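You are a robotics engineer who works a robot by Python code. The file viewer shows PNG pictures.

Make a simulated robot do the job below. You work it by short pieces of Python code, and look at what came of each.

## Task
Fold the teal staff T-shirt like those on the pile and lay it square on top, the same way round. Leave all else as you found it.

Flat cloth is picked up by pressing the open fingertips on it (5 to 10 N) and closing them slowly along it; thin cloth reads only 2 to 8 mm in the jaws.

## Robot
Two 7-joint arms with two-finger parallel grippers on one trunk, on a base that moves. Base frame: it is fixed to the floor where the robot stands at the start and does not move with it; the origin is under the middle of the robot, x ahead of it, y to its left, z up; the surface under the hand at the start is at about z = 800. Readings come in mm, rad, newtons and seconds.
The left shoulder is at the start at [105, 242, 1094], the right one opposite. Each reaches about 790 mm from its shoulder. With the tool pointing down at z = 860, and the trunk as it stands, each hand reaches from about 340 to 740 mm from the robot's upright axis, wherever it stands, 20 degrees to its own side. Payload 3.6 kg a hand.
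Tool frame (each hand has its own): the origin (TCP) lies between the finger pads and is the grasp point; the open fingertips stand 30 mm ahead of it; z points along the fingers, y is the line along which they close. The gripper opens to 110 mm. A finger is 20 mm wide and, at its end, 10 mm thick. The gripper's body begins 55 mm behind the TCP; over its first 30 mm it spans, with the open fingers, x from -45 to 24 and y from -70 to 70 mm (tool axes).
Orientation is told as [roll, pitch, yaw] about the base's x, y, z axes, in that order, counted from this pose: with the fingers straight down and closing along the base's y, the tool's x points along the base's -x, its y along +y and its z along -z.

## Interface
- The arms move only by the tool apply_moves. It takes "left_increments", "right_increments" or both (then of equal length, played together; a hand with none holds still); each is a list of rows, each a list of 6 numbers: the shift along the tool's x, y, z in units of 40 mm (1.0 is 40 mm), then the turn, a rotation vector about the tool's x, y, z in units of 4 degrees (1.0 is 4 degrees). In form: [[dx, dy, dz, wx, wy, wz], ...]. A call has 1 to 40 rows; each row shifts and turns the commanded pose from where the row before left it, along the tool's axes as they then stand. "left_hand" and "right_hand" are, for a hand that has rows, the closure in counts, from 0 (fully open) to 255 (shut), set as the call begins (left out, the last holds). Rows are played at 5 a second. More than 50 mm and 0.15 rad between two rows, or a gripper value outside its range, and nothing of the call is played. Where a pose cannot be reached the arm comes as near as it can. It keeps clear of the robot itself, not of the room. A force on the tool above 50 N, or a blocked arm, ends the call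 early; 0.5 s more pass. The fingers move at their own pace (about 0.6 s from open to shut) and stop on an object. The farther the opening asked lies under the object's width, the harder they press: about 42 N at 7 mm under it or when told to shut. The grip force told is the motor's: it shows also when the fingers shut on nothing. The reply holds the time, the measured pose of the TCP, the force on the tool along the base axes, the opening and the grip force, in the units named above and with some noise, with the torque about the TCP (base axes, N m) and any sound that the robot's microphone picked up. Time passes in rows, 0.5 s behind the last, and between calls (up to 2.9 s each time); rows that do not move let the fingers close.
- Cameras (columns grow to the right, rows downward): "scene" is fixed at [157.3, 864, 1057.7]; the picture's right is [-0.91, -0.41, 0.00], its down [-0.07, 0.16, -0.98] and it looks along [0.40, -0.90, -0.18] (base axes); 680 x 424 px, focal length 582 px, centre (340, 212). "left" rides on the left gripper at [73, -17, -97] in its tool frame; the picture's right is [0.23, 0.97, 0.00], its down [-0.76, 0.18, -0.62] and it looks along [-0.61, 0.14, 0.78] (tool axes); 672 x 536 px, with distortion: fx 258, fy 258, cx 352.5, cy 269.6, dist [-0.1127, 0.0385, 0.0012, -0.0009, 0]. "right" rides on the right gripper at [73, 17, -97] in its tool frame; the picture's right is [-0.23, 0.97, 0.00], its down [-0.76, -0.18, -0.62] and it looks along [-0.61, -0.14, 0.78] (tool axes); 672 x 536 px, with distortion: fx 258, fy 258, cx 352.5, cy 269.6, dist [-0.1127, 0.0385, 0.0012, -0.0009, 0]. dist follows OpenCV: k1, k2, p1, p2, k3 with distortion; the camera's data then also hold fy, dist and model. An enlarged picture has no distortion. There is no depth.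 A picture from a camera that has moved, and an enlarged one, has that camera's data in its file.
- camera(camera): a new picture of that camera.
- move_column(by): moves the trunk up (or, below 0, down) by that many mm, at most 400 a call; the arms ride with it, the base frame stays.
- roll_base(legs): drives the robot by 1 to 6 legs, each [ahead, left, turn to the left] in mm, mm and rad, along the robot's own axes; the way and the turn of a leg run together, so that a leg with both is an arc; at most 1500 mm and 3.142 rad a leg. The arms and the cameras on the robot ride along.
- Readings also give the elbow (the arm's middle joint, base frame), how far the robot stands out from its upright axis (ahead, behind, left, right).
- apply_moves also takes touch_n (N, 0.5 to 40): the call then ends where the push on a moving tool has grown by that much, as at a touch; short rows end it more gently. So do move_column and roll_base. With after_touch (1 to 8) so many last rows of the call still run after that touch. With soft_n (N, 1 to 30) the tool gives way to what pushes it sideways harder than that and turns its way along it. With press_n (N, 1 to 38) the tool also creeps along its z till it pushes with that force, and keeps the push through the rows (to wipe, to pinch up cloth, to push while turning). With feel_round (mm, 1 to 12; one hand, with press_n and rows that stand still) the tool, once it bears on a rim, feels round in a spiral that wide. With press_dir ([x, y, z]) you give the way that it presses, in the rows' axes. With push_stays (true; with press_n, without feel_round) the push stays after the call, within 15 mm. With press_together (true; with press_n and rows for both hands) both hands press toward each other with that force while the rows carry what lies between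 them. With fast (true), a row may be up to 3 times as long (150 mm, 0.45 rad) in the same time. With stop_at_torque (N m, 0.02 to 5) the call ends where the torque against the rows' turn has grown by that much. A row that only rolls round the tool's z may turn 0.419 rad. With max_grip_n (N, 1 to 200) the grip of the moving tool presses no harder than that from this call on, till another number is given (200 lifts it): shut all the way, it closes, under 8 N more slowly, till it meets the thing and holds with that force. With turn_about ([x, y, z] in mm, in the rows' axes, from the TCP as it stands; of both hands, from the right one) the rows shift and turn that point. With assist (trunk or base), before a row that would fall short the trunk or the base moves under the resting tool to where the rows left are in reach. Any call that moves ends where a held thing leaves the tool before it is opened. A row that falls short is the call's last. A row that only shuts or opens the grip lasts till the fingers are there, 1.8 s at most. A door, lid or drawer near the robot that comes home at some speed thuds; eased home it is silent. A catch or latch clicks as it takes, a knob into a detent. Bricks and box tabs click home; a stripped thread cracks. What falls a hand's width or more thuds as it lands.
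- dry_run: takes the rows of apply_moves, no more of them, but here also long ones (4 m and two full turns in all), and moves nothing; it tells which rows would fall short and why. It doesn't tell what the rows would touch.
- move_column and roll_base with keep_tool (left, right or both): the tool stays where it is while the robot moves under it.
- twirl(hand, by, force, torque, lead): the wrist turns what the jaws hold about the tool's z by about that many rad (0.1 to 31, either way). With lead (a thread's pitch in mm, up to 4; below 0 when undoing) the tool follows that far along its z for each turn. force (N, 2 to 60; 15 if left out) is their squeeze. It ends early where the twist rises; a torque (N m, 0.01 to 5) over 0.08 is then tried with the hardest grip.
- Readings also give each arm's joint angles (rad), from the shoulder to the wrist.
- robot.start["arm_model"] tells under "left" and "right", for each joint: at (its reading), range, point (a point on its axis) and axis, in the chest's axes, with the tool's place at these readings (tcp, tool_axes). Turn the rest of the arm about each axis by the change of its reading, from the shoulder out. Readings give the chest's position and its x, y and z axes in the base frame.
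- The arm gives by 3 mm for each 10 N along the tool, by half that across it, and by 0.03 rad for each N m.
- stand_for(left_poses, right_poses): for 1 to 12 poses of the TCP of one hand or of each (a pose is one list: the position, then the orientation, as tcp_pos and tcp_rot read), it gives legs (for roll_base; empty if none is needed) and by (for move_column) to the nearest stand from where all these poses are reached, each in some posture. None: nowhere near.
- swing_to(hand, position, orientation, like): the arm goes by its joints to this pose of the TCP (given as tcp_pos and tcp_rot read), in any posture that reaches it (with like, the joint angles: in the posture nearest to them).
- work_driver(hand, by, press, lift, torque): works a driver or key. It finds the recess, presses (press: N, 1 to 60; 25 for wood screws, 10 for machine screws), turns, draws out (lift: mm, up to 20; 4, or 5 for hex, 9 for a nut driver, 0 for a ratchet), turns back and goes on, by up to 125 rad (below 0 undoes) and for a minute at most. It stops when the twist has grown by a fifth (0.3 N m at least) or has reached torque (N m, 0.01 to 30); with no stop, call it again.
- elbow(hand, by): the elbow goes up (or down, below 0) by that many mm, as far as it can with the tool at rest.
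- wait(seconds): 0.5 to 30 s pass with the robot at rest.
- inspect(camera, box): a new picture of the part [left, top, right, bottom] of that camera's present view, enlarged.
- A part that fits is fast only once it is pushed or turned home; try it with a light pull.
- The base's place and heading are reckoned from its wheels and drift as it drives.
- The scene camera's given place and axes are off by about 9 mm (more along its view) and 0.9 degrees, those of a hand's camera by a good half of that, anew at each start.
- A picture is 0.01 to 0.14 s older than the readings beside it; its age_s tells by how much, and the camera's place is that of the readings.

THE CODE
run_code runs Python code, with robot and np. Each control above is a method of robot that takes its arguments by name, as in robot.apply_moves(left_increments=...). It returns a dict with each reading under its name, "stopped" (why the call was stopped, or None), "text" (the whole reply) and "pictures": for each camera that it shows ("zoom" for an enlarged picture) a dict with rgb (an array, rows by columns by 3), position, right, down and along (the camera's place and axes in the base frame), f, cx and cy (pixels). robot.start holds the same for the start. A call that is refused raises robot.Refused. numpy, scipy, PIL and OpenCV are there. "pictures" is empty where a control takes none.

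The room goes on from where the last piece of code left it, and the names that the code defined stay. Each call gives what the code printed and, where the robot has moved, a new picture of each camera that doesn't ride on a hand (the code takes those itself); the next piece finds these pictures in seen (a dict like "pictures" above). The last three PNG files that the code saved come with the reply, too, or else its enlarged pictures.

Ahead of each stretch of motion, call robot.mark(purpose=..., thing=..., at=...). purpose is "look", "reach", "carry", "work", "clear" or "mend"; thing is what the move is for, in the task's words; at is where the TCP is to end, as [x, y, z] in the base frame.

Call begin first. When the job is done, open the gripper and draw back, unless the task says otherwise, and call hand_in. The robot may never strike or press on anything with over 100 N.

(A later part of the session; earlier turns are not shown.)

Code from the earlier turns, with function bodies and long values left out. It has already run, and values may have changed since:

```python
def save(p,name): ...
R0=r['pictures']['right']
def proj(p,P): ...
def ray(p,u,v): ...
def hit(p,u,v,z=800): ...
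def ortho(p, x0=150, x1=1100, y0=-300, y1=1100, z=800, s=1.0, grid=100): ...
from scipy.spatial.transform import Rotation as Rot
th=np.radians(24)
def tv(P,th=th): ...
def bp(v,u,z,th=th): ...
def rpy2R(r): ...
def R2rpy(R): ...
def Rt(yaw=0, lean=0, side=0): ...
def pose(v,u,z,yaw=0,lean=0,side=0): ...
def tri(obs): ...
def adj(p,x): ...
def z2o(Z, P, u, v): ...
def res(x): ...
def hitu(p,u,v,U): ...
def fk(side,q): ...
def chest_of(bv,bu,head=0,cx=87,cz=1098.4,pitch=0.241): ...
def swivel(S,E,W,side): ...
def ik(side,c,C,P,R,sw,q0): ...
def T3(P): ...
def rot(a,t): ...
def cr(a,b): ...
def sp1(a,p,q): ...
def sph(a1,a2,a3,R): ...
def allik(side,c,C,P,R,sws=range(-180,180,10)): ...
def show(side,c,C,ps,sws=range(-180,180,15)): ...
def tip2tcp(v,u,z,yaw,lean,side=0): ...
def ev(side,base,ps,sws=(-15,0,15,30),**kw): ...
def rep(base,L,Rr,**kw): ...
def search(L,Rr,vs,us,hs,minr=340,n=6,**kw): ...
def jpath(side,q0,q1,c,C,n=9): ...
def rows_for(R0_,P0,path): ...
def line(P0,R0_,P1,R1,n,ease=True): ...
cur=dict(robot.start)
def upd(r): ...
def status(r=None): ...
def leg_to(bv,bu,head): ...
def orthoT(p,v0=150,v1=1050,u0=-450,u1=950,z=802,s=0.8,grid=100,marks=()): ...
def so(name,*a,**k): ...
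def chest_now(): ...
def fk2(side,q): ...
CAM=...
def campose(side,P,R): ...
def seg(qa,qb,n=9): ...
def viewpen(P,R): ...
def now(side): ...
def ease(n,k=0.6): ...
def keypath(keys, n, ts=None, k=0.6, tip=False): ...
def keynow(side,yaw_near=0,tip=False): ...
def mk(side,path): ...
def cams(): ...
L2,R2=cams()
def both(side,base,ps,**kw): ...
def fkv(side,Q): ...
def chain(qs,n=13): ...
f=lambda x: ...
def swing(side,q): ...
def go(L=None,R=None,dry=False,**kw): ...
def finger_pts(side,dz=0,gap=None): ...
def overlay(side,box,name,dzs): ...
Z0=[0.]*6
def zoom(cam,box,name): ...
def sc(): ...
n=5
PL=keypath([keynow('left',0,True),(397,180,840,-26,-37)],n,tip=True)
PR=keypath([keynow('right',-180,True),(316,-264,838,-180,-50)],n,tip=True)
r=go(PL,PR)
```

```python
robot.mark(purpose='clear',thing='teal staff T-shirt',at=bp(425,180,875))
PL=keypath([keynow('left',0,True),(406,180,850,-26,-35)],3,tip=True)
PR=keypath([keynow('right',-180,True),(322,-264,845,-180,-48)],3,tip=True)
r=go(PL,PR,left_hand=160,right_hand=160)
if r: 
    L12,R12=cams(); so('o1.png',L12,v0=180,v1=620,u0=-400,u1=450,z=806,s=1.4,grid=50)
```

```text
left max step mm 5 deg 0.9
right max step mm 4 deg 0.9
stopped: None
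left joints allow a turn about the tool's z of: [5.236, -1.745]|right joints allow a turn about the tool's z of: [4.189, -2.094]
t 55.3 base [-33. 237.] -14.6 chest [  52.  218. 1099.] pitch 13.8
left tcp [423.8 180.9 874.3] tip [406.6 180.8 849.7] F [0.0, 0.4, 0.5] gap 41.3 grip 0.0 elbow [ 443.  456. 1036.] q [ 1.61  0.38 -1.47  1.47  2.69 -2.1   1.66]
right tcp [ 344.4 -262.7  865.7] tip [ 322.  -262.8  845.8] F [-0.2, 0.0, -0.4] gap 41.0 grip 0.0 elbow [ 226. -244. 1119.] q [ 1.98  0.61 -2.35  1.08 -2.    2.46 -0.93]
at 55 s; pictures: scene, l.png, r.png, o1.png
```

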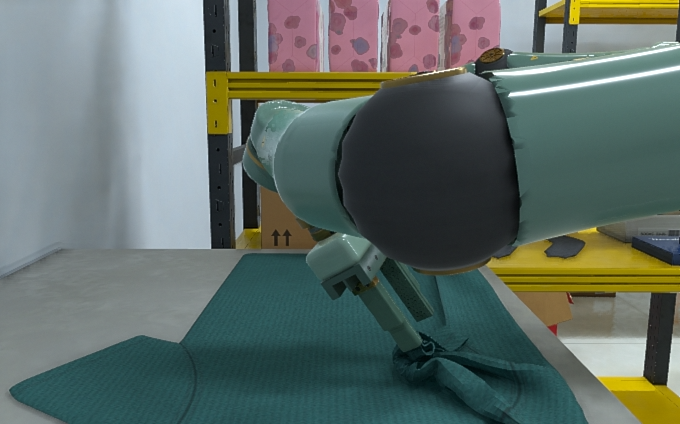

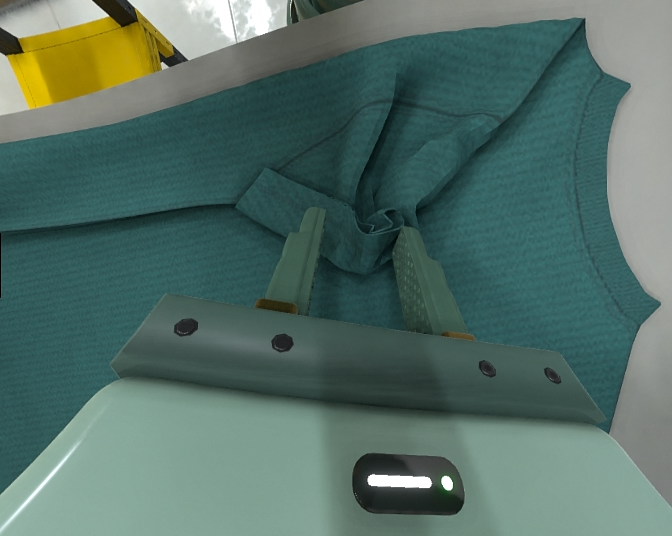

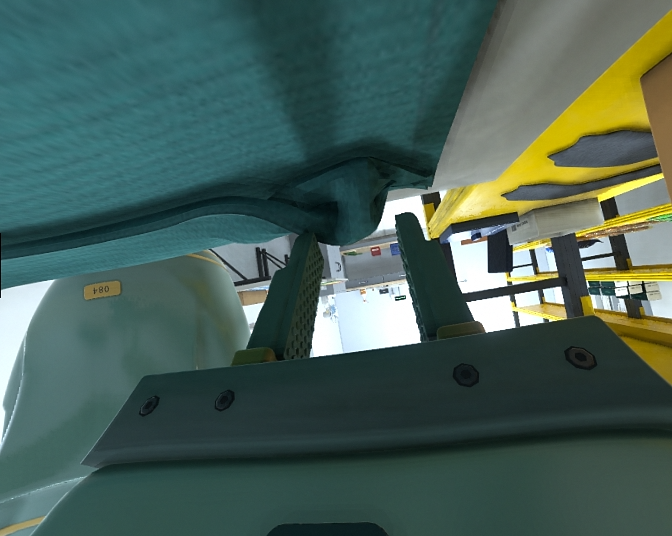

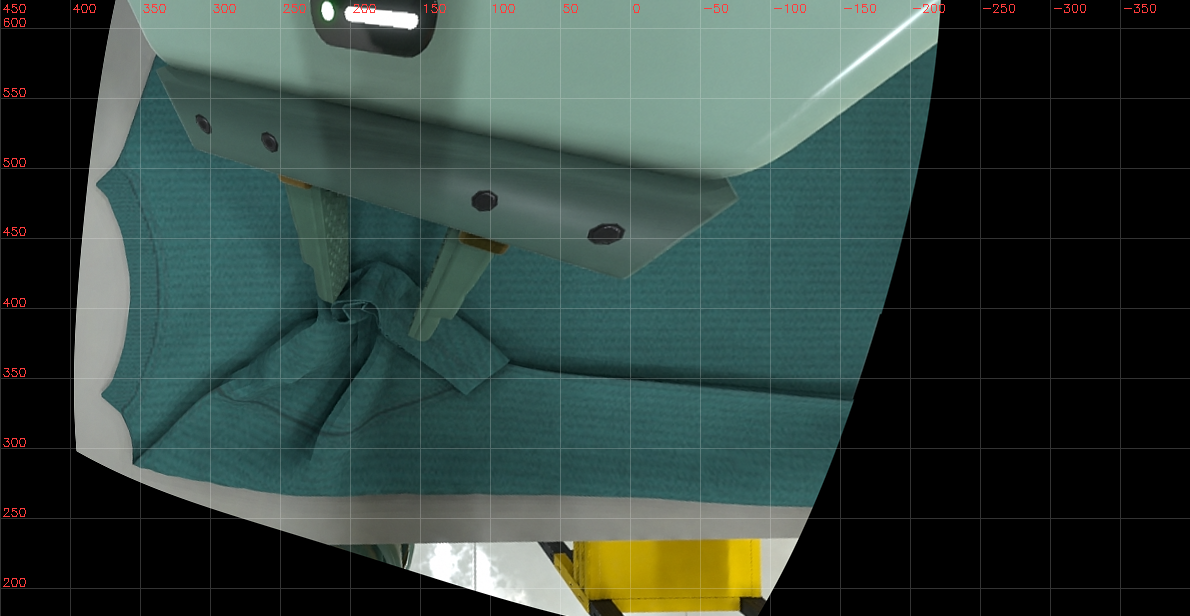

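```python
zoom('left',[230,110,500,300],'z.png'); zoom('right',[230,130,460,280],'z2.png'); zoom('scene',[370,300,560,424],'z3.png');
```

```text
at 55 s; pictures: z.png, z2.png, z3.png
```

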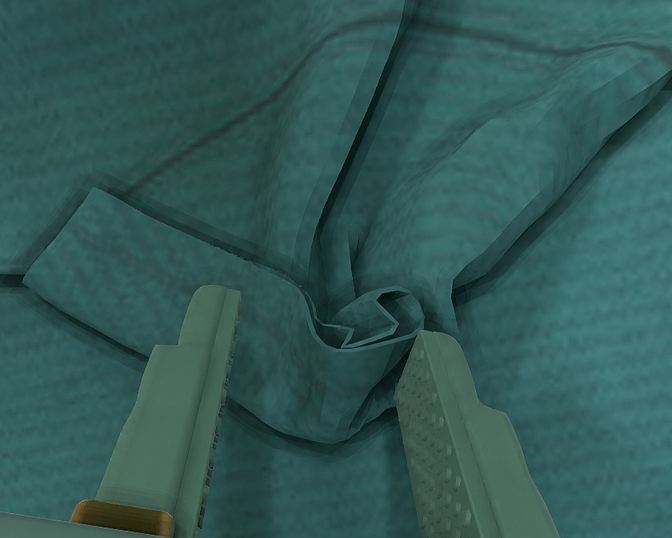

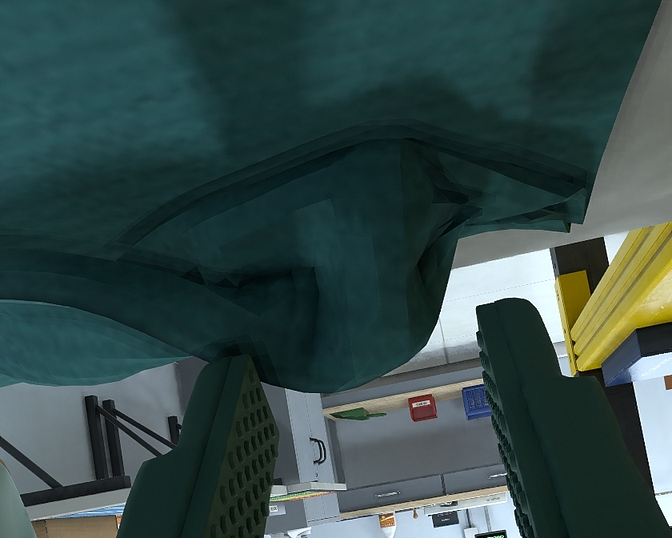

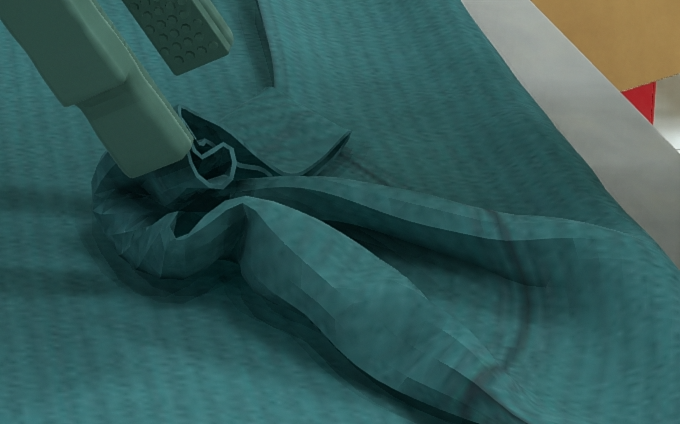

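```python
n=11
robot.mark(purpose='mend',thing='teal staff T-shirt',at=bp(356,183,880))
PL=keypath([keynow('left',0,True),(390,182,868,-24,-20),(356,183,850,-20,0)],n,tip=True)
PR=keypath([keynow('right',-180,True),(305,-265,872,-180,-28),(277,-270,858,-180,0)],n,tip=True)
r=go(PL,PR,left_hand=190,right_hand=190)
if r: 
    L13,R13=cams(); zoom('scene',[400,220,600,424],'z3.png')
```

```text
left max step mm 9 deg 4.3
right max step mm 10 deg 5.9
stopped: None
left joints allow a turn about the tool's z of: [5.76, -1.92]|right joints allow a turn about the tool's z of: [3.142, -2.793]
t 58.0 base [-33. 237.] -14.6 chest [  52.  218. 1099.] pitch 13.8
left tcp [356.2 182.8 879.2] tip [356.3 182.8 849.2] F [-0.6, -0.1, -0.1] gap 28.4 grip 0.0 elbow [ 446.  459. 1074.] q [ 1.74  0.39 -1.58  2.12  2.1  -1.91  2.25]
right tcp [ 276.4 -271.9  887.9] tip [ 276.4 -271.9  857.9] F [-0.5, -0.3, 0.3] gap 28.1 grip 0.1 elbow [  -4. -332. 1104.] q [ 2.11  1.45 -1.95  2.04 -2.13  1.79 -0.23]
at 58 s; pictures: scene, l.png, r.png, z3.png
```

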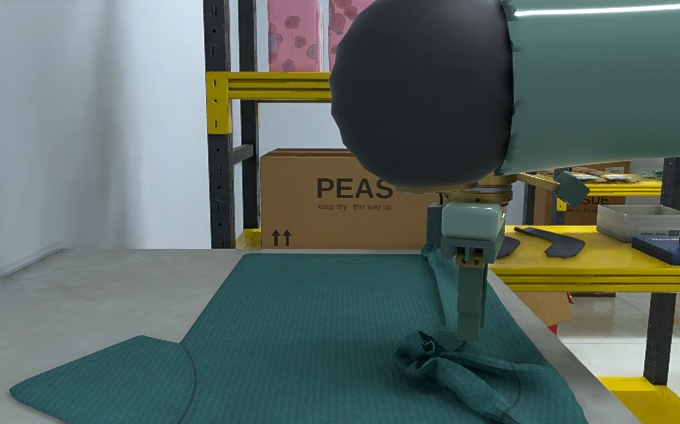

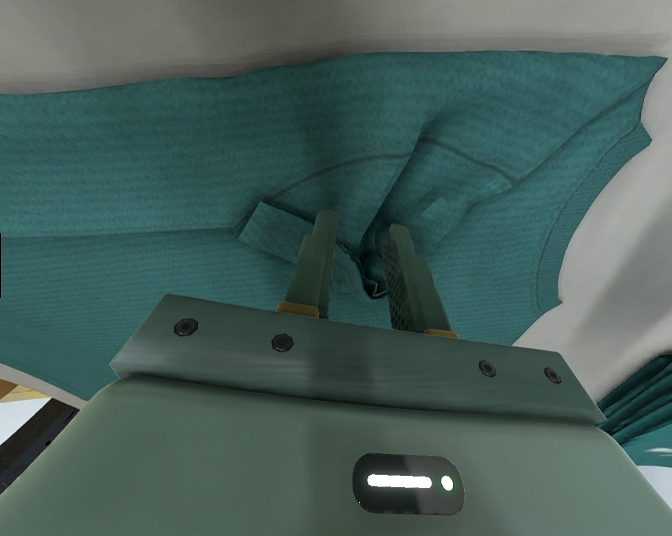

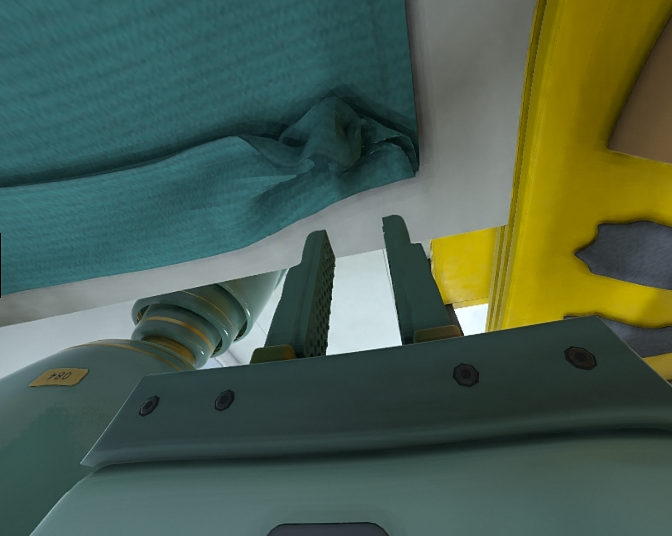

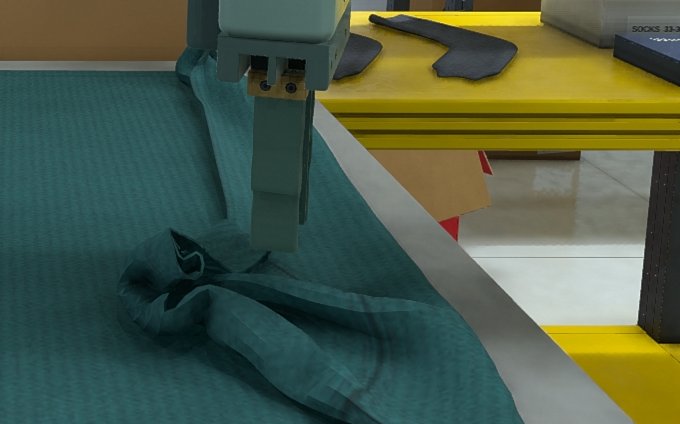

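```python
Zr=zoom('right',[220,70,440,230],'z.png'); so('o1.png',Zr,v0=220,v1=400,u0=-360,u1=-140,z=808,s=3.5,grid=20)
Zl=zoom('left',[220,100,540,330],'z2.png')
```

```text
at 58 s; pictures: z.png, o1.png, z2.png
```

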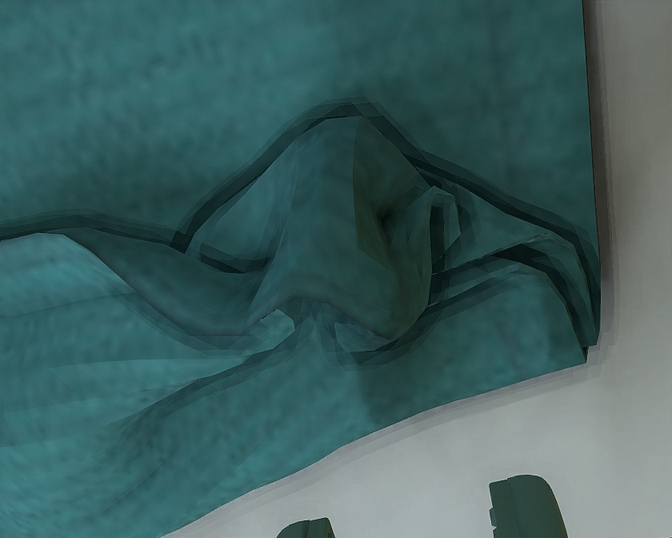

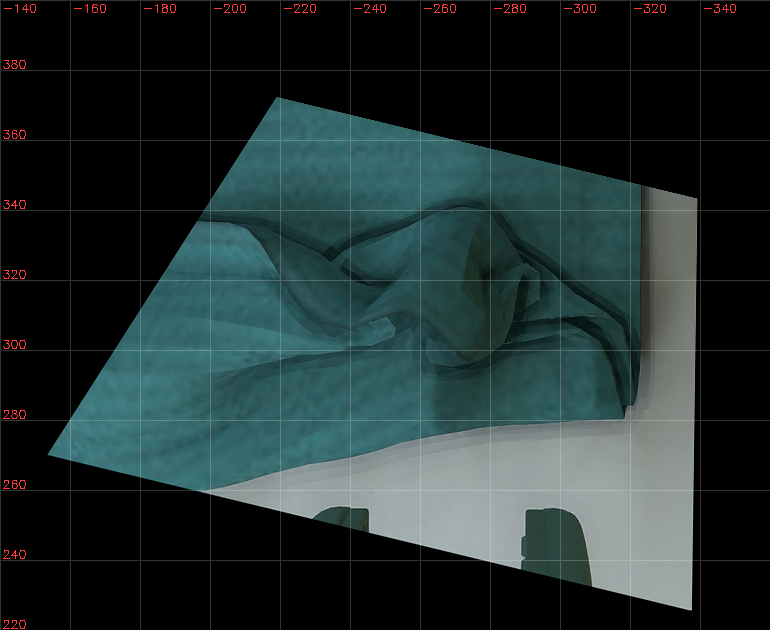

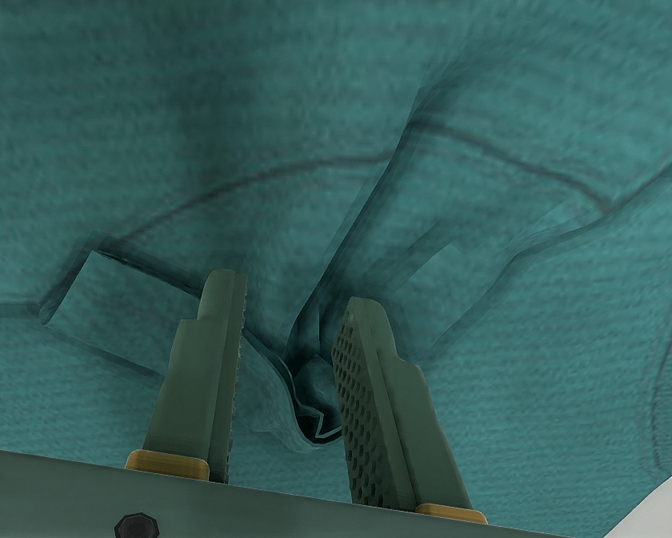

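```python
n=14
robot.mark(purpose='mend',thing='teal staff T-shirt',at=bp(462,196,852))
PL=keypath([keynow('left',0,True),(366,182,828,-15,0),(410,188,826,-8,0),(462,196,822,0,0)],n,tip=True,k=0.4)
PR=keypath([keynow('right',-180,True),(284,-267,824,-180,0),(325,-268,823,-180,0),(378,-272,819,-180,0)],n,tip=True,k=0.4)
r=go(PL,PR,left_hand=222,right_hand=222)
if r: 
    L14,R14=cams(); zoom('scene',[320,220,600,424],'z3.png')
```

```text
left max step mm 12 deg 1.6
right max step mm 14 deg 0.1
stopped: None
left joints allow a turn about the tool's z of: [5.585, -0.873]|right joints allow a turn about the tool's z of: [3.316, -2.793]
t 61.3 base [-33. 237.] -14.6 chest [  52.  218. 1099.] pitch 13.7
left tcp [461.2 195.  852.4] tip [461.1 195.1 822.4] F [0.1, -0.2, 0.0] gap 14.3 grip 0.1 elbow [ 442.  483. 1056.] q [ 1.68  0.47 -1.57  1.8   2.04 -1.87  2.19]
right tcp [ 378.5 -270.3  849.7] tip [ 378.3 -270.3  819.7] F [-0.7, 1.7, -0.1] gap 14.4 grip 0.1 elbow [  99. -318. 1104.] q [ 1.93  1.1  -1.91  1.65 -2.01  1.6  -0.2 ]
at 61 s; pictures: scene, l.png, r.png, z3.png
```

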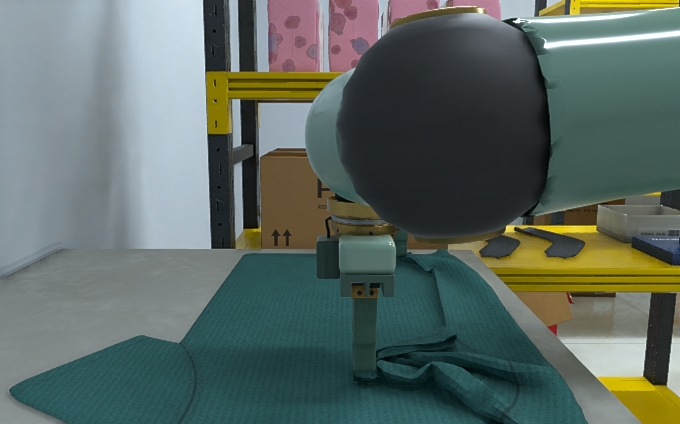

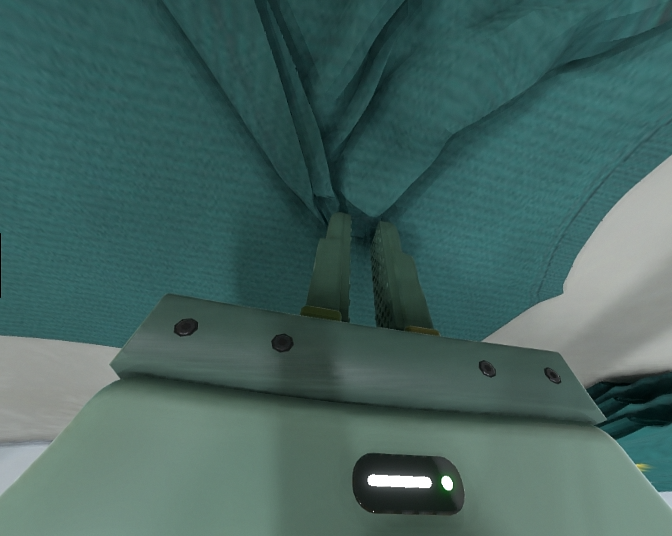

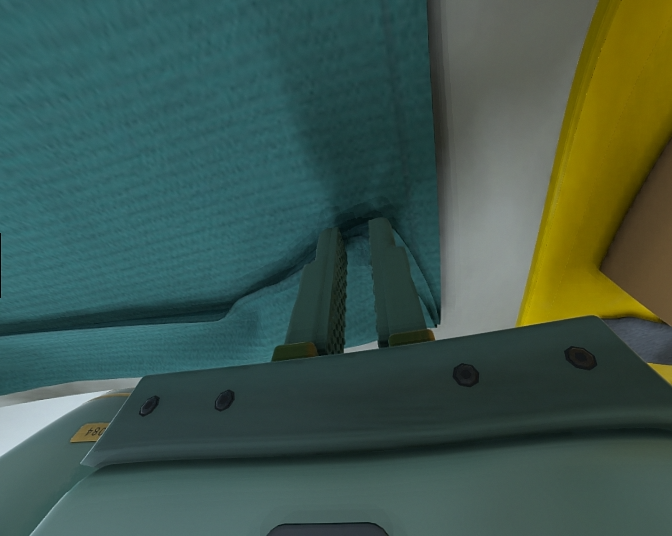

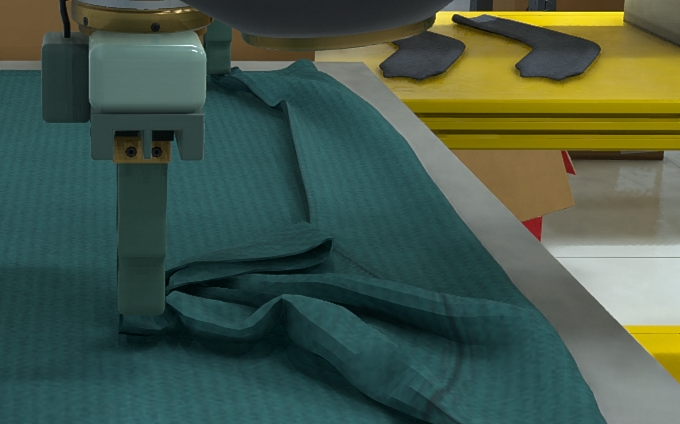

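```python
n=7
robot.mark(purpose='mend',thing='teal staff T-shirt',at=bp(425,178,841))
PL=keypath([keynow('left',0,True),(452,193,842,0,0),(420,186,840,0,0),(410,184,812,0,0)],n,tip=True,k=0.4)
PR=keypath([keynow('right',-180,True),(372,-270,836,-180,0),(345,-270,834,-180,0),(338,-270,811,-180,0)],n,tip=True,k=0.4)
r=go(PL,PR,left_hand=245,right_hand=245)
if r:
    PL=keypath([keynow('left',0,True),(430,176,811,0,0)],4,tip=True,k=0)
    PR=keypath([keynow('right',-180,True),(346,-268,811,-180,0)],4,tip=True,k=0)
    r=go(PL,PR,left_hand=0,right_hand=40)
    L14,R14=cams(); zoom('scene',[320,220,600,424],'z3.png')
```

```text
left max step mm 17 deg 0.2
right max step mm 14 deg 0.2
stopped: None
left joints allow a turn about the tool's z of: [5.76, -0.698]|right joints allow a turn about the tool's z of: [3.142, -2.793]
t 63.6 base [-33. 237.] -14.6 chest [  52.  218. 1099.] pitch 13.8
left tcp [410.8 185.1 841.4] tip [410.6 185.1 811.4] F [-0.4, 0.9, 0.1] gap 4.1 grip 0.0 elbow [ 443.  473. 1053.] q [ 1.66  0.43 -1.61  1.94  2.   -1.84  2.36]
right tcp [ 339.1 -270.1  840.1] tip [ 339.1 -270.1  810.1] F [0.2, -0.1, -0.8] gap 4.4 grip 0.1 elbow [  64. -329. 1100.] q [ 1.96  1.23 -1.96  1.81 -2.05  1.57 -0.15]
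left max step mm 5 deg 0.1
right max step mm 2 deg 0.0
stopped: None
left joints allow a turn about the tool's z of: [5.76, -1.396]|right joints allow a turn about the tool's z of: [3.142, -2.793]
t 64.9 base [-33. 237.] -14.6 chest [  52.  218. 1099.] pitch 13.8
left tcp [429.4 175.7 841.3] tip [429.6 175.6 811.3] F [0.7, -0.1, -0.3] gap 110.1 grip 0.2 elbow [ 441.  465. 1051.] q [ 1.67  0.41 -1.6   1.86  1.99 -1.84  2.31]
right tcp [ 343.8 -267.9  840.2] tip [ 343.8 -267.9  810.2] F [-0.3, 0.4, -0.3] gap 92.7 grip 0.0 elbow [  69. -327. 1102.] q [ 1.95  1.21 -1.95  1.79 -2.04  1.57 -0.15]
at 65 s; pictures: scene, l.png, r.png, z3.png
```

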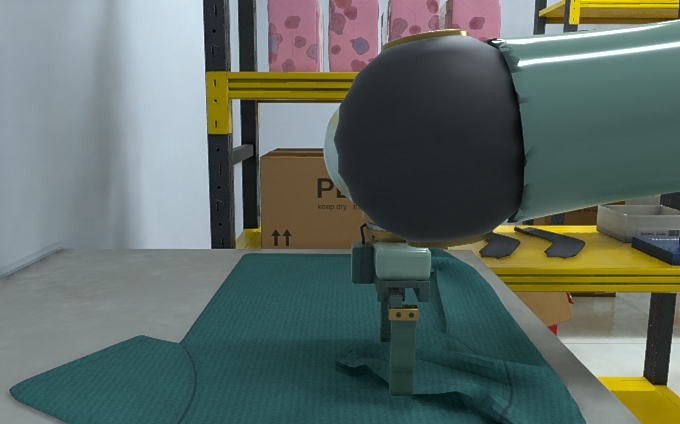

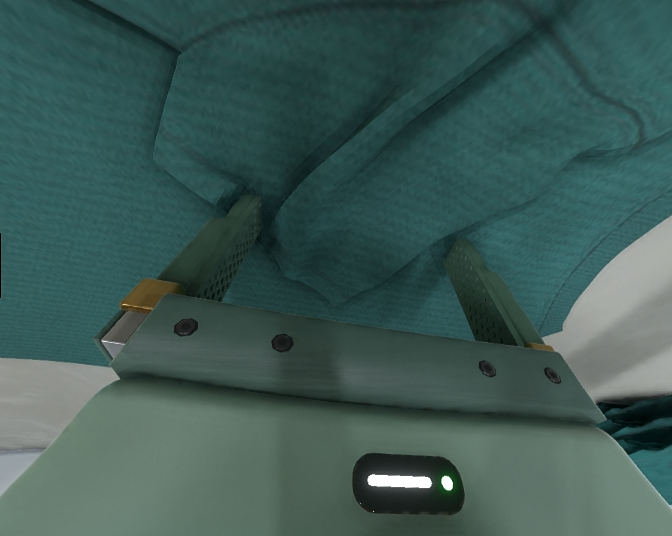

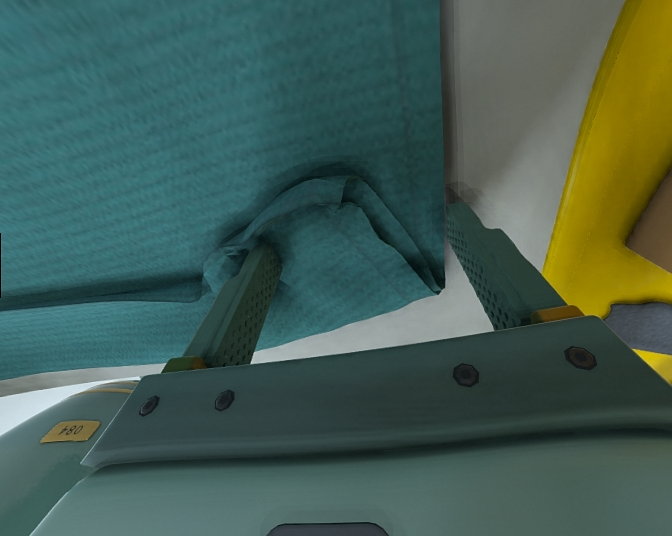

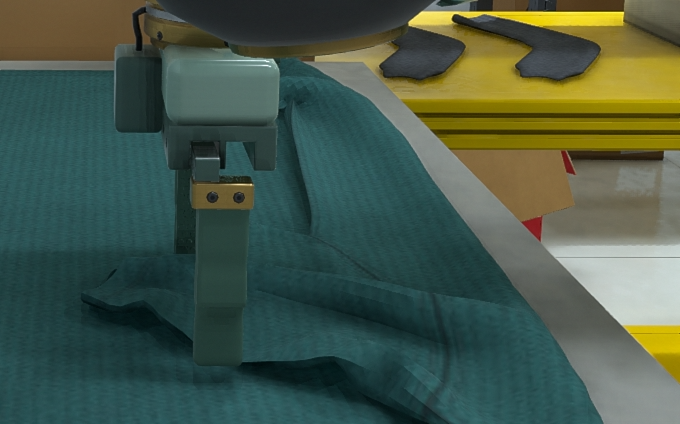

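```python
def one(side,base,ps,sws=range(-30,46,15),**kw):
    c,C=chest_of(*base,**kw); P,R=tip2tcp(*ps); sol,d=allik(side,c,C,P,R,sws); sg=-1 if side=='left' else 1
    so_=[s for s in sol if s[1][5]*sg>0 and s[1][0]>0]
    if not so_: print(side,base,ps,'d %.0f'%d,'NONE'); return
    b=max(so_,key=lambda s:s[2]); us=[tv(s[3])[1] for s in so_]
    print(side,base,ps,'d %.0f sw %d..%d best %d mg %.2f'%(d,so_[0][0],so_[-1][0],b[0],b[2]),b[1],'el u',round(min(us) if side=='right' else max(us)))
B0=(42,160,-12)
one('left',B0,(745,202,803,-90,0)); one('right',B0,(630,-255,803,-270,0))
one('left',B0,(640,202,945,-90,15)); one('right',B0,(598,-255,845,-270,0))
for b in ((-120,230,-5),(-140,200,0),(-100,220,-10)):
    one('left',b,(565,202,945,-90,25)); one('right',b,(523,-255,845,-270,12))
    one('left',b,(400,202,838,-90,55)); one('right',b,(500,-255,835,-270,50))
# rack front edge from two views of the shelf's top front edge
def uz(p,u,v):
    d=ray(p,u,v); o=np.asarray(p['position']); return np.array([tv(o)[1],o[2]]),np.array([tv(d)[1],d[2]])
o1,d1=uz(R0,20,42); o2,d2=uz(R2,510,100); t=np.linalg.solve(np.c_[d1,-d2],o2-o1); print('shelf edge u,z',o1+t[0]*d1)
Sx=sc()
for nm,(u,v) in {'hem far':(243.5,254.5),'armpit far':(181,343),'tip far':(9,391)}.items(): print(nm,tv(hit(Sx,u,v,803)).round())
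P,R=now('left'); F=P+R@np.array([0,65,30]); print('left finger pred',proj(Sx,F),'seen (401.5,395)')
```

```text
left (42, 160, -12) (745, 202, 803, -90, 0) d 580 sw -30..45 best 0 mg 0.66 [ 1.69  0.26 -1.58  0.74  2.07 -1.75 -0.34] el u 363
right (42, 160, -12) (630, -255, 803, -270, 0) d 562 sw -30..45 best 15 mg 0.71 [ 1.81  0.51 -1.86  0.94 -1.87  1.6   1.3 ] el u -285
left (42, 160, -12) (640, 202, 945, -90, 15) d 429 sw -30..45 best 0 mg 0.76 [ 1.93  0.63 -1.53  1.75  2.07 -1.95  0.39] el u 475
right (42, 160, -12) (598, -255, 845, -270, 0) d 527 sw -15..45 best 0 mg 0.67 [ 1.75  0.67 -1.56  1.21 -2.19  1.85  1.31] el u -320
left (-120, 230, -5) (565, 202, 945, -90, 25) d 535 sw -30..45 best 0 mg 0.53 [ 1.89  0.13 -1.53  1.15  1.77 -1.75  0.09] el u 446
right (-120, 230, -5) (523, -255, 845, -270, 12) d 565 sw -30..45 best 0 mg 0.80 [ 1.74  0.78 -1.54  0.91 -2.07  1.56  1.16] el u -238
left (-120, 230, -5) (400, 202, 838, -90, 55) d 360 sw -30..45 best -15 mg 0.46 [ 1.38  0.24 -1.64  2.06  1.08 -2.39  1.06] el u 484
right (-120, 230, -5) (500, -255, 835, -270, 50) d 452 sw -30..30 best 15 mg 0.49 [ 1.79  1.23 -1.92  1.64 -2.37  0.5   2.25] el u -315
left (-140, 200, 0) (565, 202, 945, -90, 25) d 562 sw -30..45 best 0 mg 0.41 [ 1.89  0.01 -1.53  0.93  1.76 -1.66 -0.12] el u 414
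right (-140, 200, 0) (523, -255, 845, -270, 12) d 555 sw -30..45 best 0 mg 0.77 [ 1.73  0.87 -1.53  1.   -2.09  1.56  1.24] el u -262
left (-140, 200, 0) (400, 202, 838, -90, 55) d 373 sw -30..45 best -30 mg 0.51 [ 1.17  0.24 -1.41  2.01  0.79 -2.21  0.62] el u 490
right (-140, 200, 0) (500, -255, 835, -270, 50) d 439 sw -30..30 best 0 mg 0.38 [ 1.09  1.29 -1.07  1.7  -2.48  0.73  2.06] el u -336
left (-100, 220, -10) (565, 202, 945, -90, 25) d 490 sw -30..45 best 0 mg 0.75 [ 1.9   0.35 -1.53  1.44  1.8  -1.83  0.26] el u 467
right (-100, 220, -10) (523, -255, 845, -270, 12) d 561 sw -30..45 best 0 mg 0.78 [ 1.74  0.68 -1.55  0.95 -2.08  1.56  1.21] el u -253
left (-100, 220, -10) (400, 202, 838, -90, 55) d 322 sw -30..45 best 0 mg 0.30 [ 1.59  0.31 -1.87  2.21  1.34 -2.5   1.46] el u 476
right (-100, 220, -10) (500, -255, 835, -270, 50) d 445 sw -30..30 best 0 mg 0.41 [ 1.36  1.14 -1.35  1.68 -2.45  0.72  2.03] el u -330
shelf edge u,z [-438.16  729.55]
hem far [ 662. -310.]
armpit far [665. 100.]
tip far [793. 216.]
left finger pred [402.75 398.29] seen (401.5,395)
at 65 s; pictures: none, as the robot has not moved
```

```python
def basenow():
    b=cur['robot x, y, heading']; return (*tv(b),np.degrees(b[2]-th))
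def rebase(ps,bfrom,bto=None):
    # pose wanted once the base stands at bfrom -> the same arm pose at base bto (now)
    bto=bto or basenow(); dh=bto[2]-bfrom[2]; Rz=rot(np.array([0,0,1.]),np.radians(dh))
    p=Rz@np.array([ps[0]-bfrom[0],ps[1]-bfrom[1],0]); ps=list(ps)+[0]*(6-len(ps))
    M=Rz@Rot.from_euler('zxy',[ps[3],ps[5],-ps[4]],degrees=True).as_matrix(); yaw,sd,ml=Rot.from_matrix(M).as_euler('zxy',degrees=True)
    yaw=ps[3]+dh+(yaw-ps[3]-dh+180)%360-180
    return (p[0]+bto[0],p[1]+bto[1],ps[2],yaw,-ml,sd)
a=rebase((742,202,850,-90,0),B0); b=rebase((628,-255,850,-270,0),B0); print(np.round(a),np.round(b))
n=18
kl=keynow('left',0,True); kr=keynow('right',-180,True)
robot.mark(purpose='reach',thing='teal staff T-shirt',at=bp(742,202,880))
r=go(keypath([kl,(kl[0]+8,kl[1],842,-4,0),(kl[0]+70,kl[1]+20,862,-28,0),a],n,tip=True),keypath([kr,(kr[0]+5,kr[1],842,-184,0),(kr[0]+60,kr[1]+18,862,-208,0),b],n,tip=True),left_hand=162,right_hand=170)
if r:
    La,Ra=cams()
    status(robot.roll_base(legs=[leg_to(*B0)]))
    L15,R15=cams()
```

```text
[669. 247. 850. -93.  -0.   0.] [ 534. -204.  850. -273.   -0.    0.]
left max step mm 20 deg 7.1
right max step mm 18 deg 7.2
stopped: None
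left joints allow a turn about the tool's z of: [2.793, -3.142]|right joints allow a turn about the tool's z of: [1.745, -4.189]
t 69.1 base [-33. 237.] -14.6 chest [  53.  217. 1100.] pitch 13.8
left tcp [669.3 246.7 881.5] tip [669.2 246.7 851.5] F [0.4, 0.4, 0.6] gap 40.3 grip 0.1 elbow [ 440.  422. 1041.] q [ 1.59  0.26 -1.1   0.82  1.87 -2.14 -0.14]
right tcp [ 535.2 -205.4  880.3] tip [ 535.2 -205.4  850.3] F [0.5, 0.0, -0.8] gap 36.8 grip 0.1 elbow [ 246. -227. 1100.] q [ 1.85  0.55 -1.75  0.98 -2.    1.76  1.24]
stopped: None
t 71.6 base [ 48. 159.] -12.1 chest [ 130.  143. 1098.] pitch 13.8
left tcp [744.9 198.9 880.7] tip [744.9 198.9 850.7] F [-0.4, 0.0, -0.4] gap 40.3 grip 0.0 elbow [ 507.  363. 1040.] q [ 1.59  0.26 -1.1   0.83  1.87 -2.14 -0.13]
right tcp [ 630.4 -258.8  878.6] tip [ 630.3 -258.7  848.6] F [1.1, 0.1, -0.9] gap 36.8 grip 0.0 elbow [ 342. -293. 1098.] q [ 1.85  0.55 -1.75  0.98 -2.    1.76  1.25]
at 72 s; pictures: scene, l.png, r.png
```

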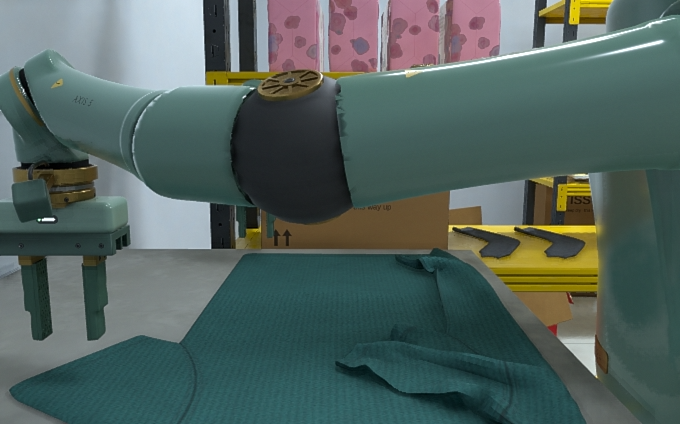

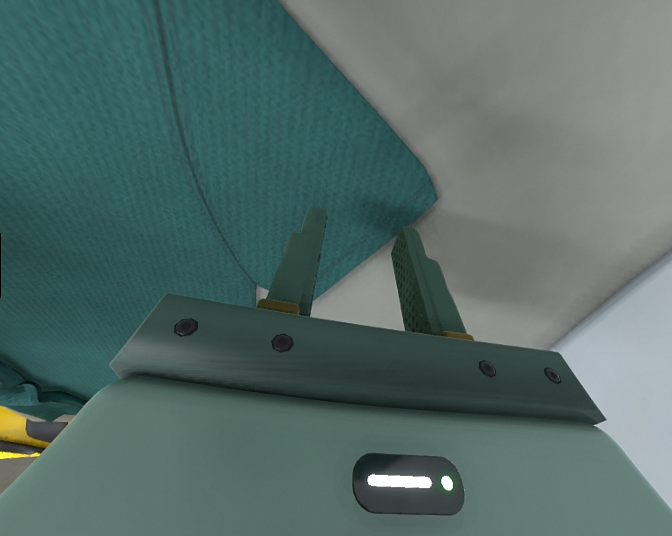

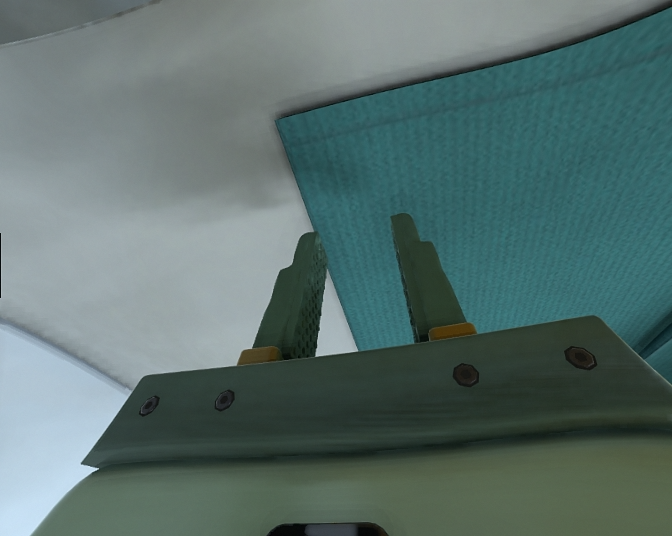

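```python
OFF={'left':np.array([-1.5,-4.5,0]),'right':np.array([3.5,-3,0])}
def fix(p,side):
    A=CAM[side][1]; Rw=np.c_[p['right'],p['down'],p['along']]@A
    q=dict(p); q['position']=np.asarray(p['position'])+Rw@OFF[side]; return q
def cams():
    a=robot.camera(camera='left')['pictures']['left']; b=robot.camera(camera='right')['pictures']['right']; save(a,'l.png'); save(b,'r.png'); return fix(a,'left'),fix(b,'right')
Lx,Rx=fix(L15,'left'),fix(R15,'right')
for nm,(u,v) in {'tip':(438,197),'tip2':(425,168),'top edge':(280,1),'cuff':(316,299),'armpit':(257,286)}.items(): print(nm,tv(hit(Lx,u,v,803)).round(1))
for nm,(u,v) in {'corner':(276,121),'side':(357,349),'hem':(671,5)}.items(): print(nm,tv(hit(Rx,u,v,803)).round(1))
so('o1.png',fix(La,'left'),v0=200,v1=850,u0=-400,u1=450,z=805,s=1.2,grid=50); so('o2.png',fix(Ra,'right'),v0=200,v1=850,u0=-400,u1=450,z=805,s=1.2,grid=50)
```

```text
tip [798.2 214. ]
tip2 [781.2 231.1]
top edge [680.4 292.5]
cuff [728.   92.3]
armpit [672.2  96. ]
corner [ 666.5 -324. ]
side [670.6 -85.9]
hem [ 462.1 -323.3]
at 72 s; pictures: o1.png, o2.png
```

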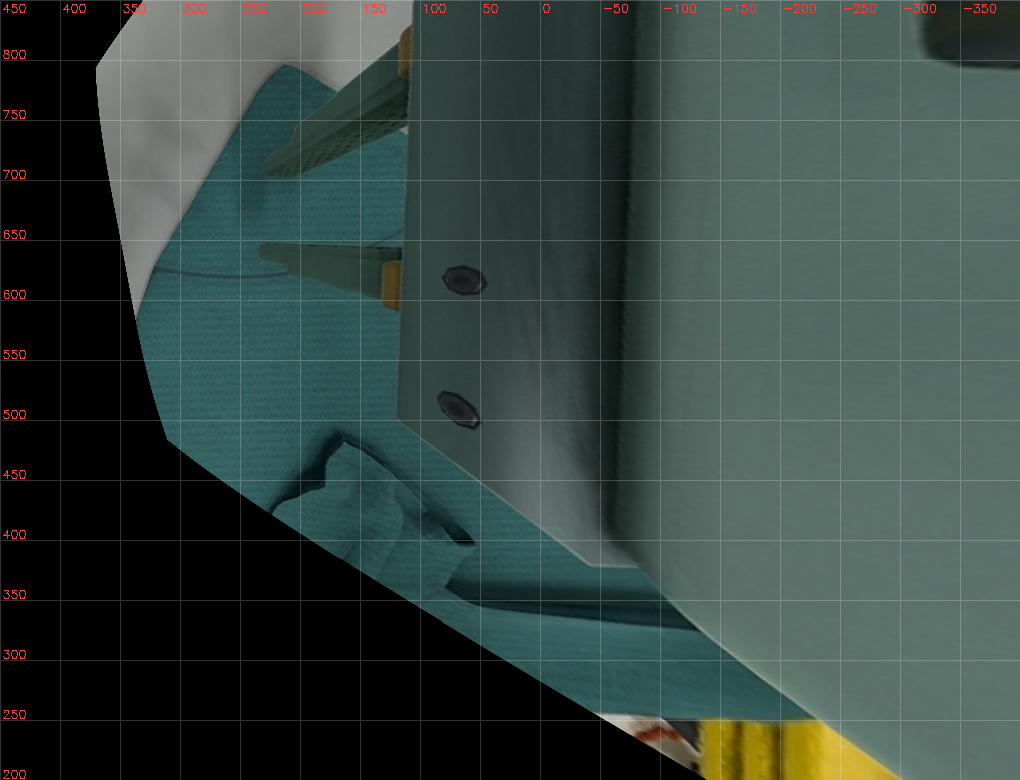

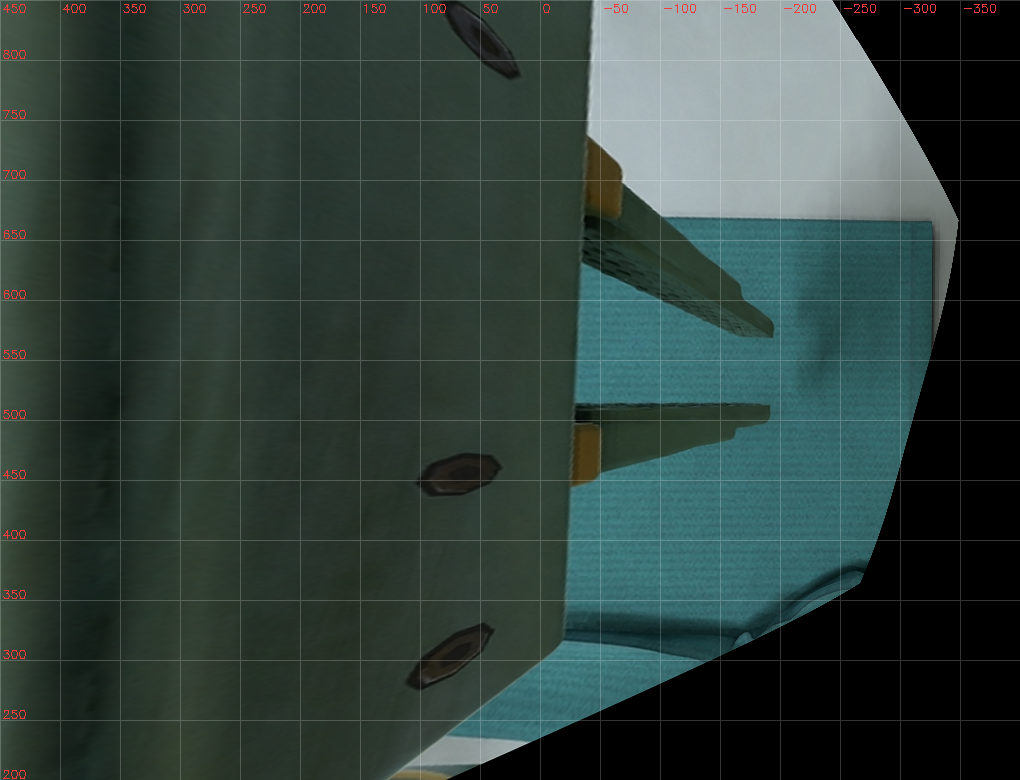

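```python
robot.mark(purpose='reach',thing='teal staff T-shirt',at=bp(751,207,833))
kl=keynow('left',-90,True); kr=keynow('right',-270,True)
r=go(keypath([kl,(750,206,828,-90,0),(751,207,809,-90,0)],5,tip=True),keypath([kr,(637,-260,828,-270,0),(638,-260,809,-270,0)],5,tip=True))
if r:
    status(robot.apply_moves(left_increments=[Z0]*5,right_increments=[Z0]*5,press_n=7))
    zoom('left',[260,140,480,300],'z.png'); zoom('right',[250,150,470,310],'z2.png')
```

```text
left max step mm 11 deg 0.0
right max step mm 11 deg 0.2
stopped: None
left joints allow a turn about the tool's z of: [2.618, -3.316]|right joints allow a turn about the tool's z of: [1.92, -4.189]
t 73.1 base [ 48. 159.] -12.1 chest [ 129.  144. 1098.] pitch 13.8
left tcp [750.4 205.8 836.3] tip [750.3 205.8 806.3] F [-0.3, 0.7, 0.0] gap 40.3 grip 0.0 elbow [ 503.  360. 1023.] q [ 1.53  0.24 -1.09  0.75  1.76 -2.01 -0.26]
right tcp [ 638.8 -259.4  840.1] tip [ 638.8 -259.3  810.1] F [-0.5, 0.5, 0.3] gap 36.8 grip 0.1 elbow [ 354. -278. 1074.] q [ 1.77  0.49 -1.73  0.87 -1.99  1.68  1.23]
stopped: None
left joints allow a turn about the tool's z of: [2.618, -3.316]|right joints allow a turn about the tool's z of: [1.745, -4.189]
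t 74.4 base [ 48. 159.] -12.1 chest [ 128.  143. 1099.] pitch 13.7
left tcp [748.1 206.4 832.4] tip [748.1 206.3 802.4] F [0.9, 0.7, 7.1] gap 40.2 grip 0.0 elbow [ 500.  358. 1022.] q [ 1.52  0.23 -1.09  0.74  1.74 -1.99 -0.28]
right tcp [ 636.8 -259.2  831.7] tip [ 636.8 -259.2  801.7] F [-0.6, -0.7, 7.7] gap 36.8 grip 0.0 elbow [ 354. -276. 1072.] q [ 1.75  0.49 -1.73  0.86 -1.99  1.67  1.22]
at 74 s; pictures: scene, z.png, z2.png
```

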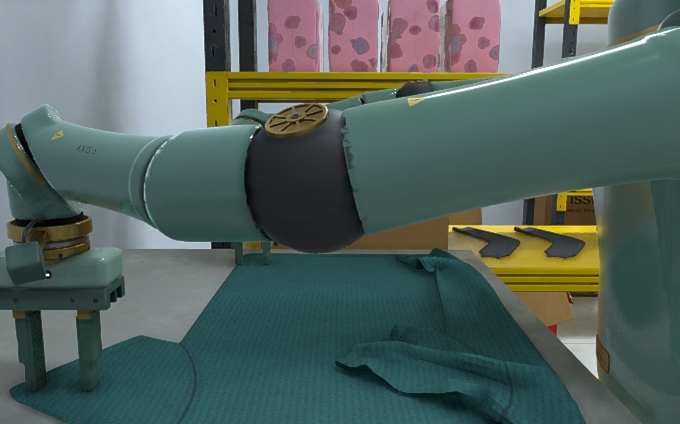

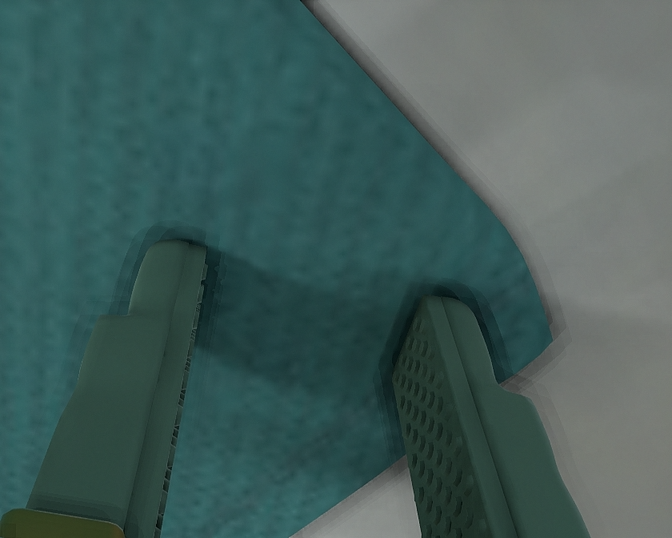

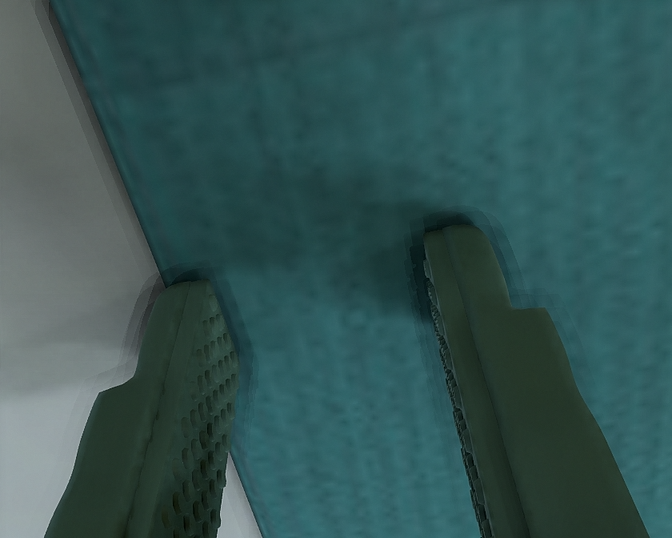

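```python
robot.mark(purpose='work',thing='teal staff T-shirt',at=bp(734,207,832))
status(robot.apply_moves(left_increments=[[0,-0.19,0,0,0,0]]*2+[Z0]*4,right_increments=[[0,0.17,0,0,0,0]]*2+[Z0]*4,left_hand=255,right_hand=255,press_n=7,max_grip_n=30))
L16,R16=cams(); Sx=sc()
```

```text
stopped: None
left joints allow a turn about the tool's z of: [2.793, -3.142]|right joints allow a turn about the tool's z of: [1.745, -4.189]
t 76.4 base [ 48. 159.] -12.1 chest [ 128.  143. 1099.] pitch 13.7
left tcp [735.2 207.1 832.5] tip [735.2 207.1 802.5] F [-0.8, -0.2, 6.3] gap 3.8 grip 26.2 elbow [ 500.  377. 1012.] q [ 1.49  0.29 -1.1   0.9   1.78 -2.04 -0.17]
right tcp [ 623.1 -259.   832.4] tip [ 623.3 -259.1  802.4] F [-1.5, -0.8, 6.5] gap 4.3 grip 27.7 elbow [ 342. -289. 1073.] q [ 1.75  0.56 -1.73  0.99 -2.01  1.66  1.29]
at 76 s; pictures: scene, l.png, r.png
```

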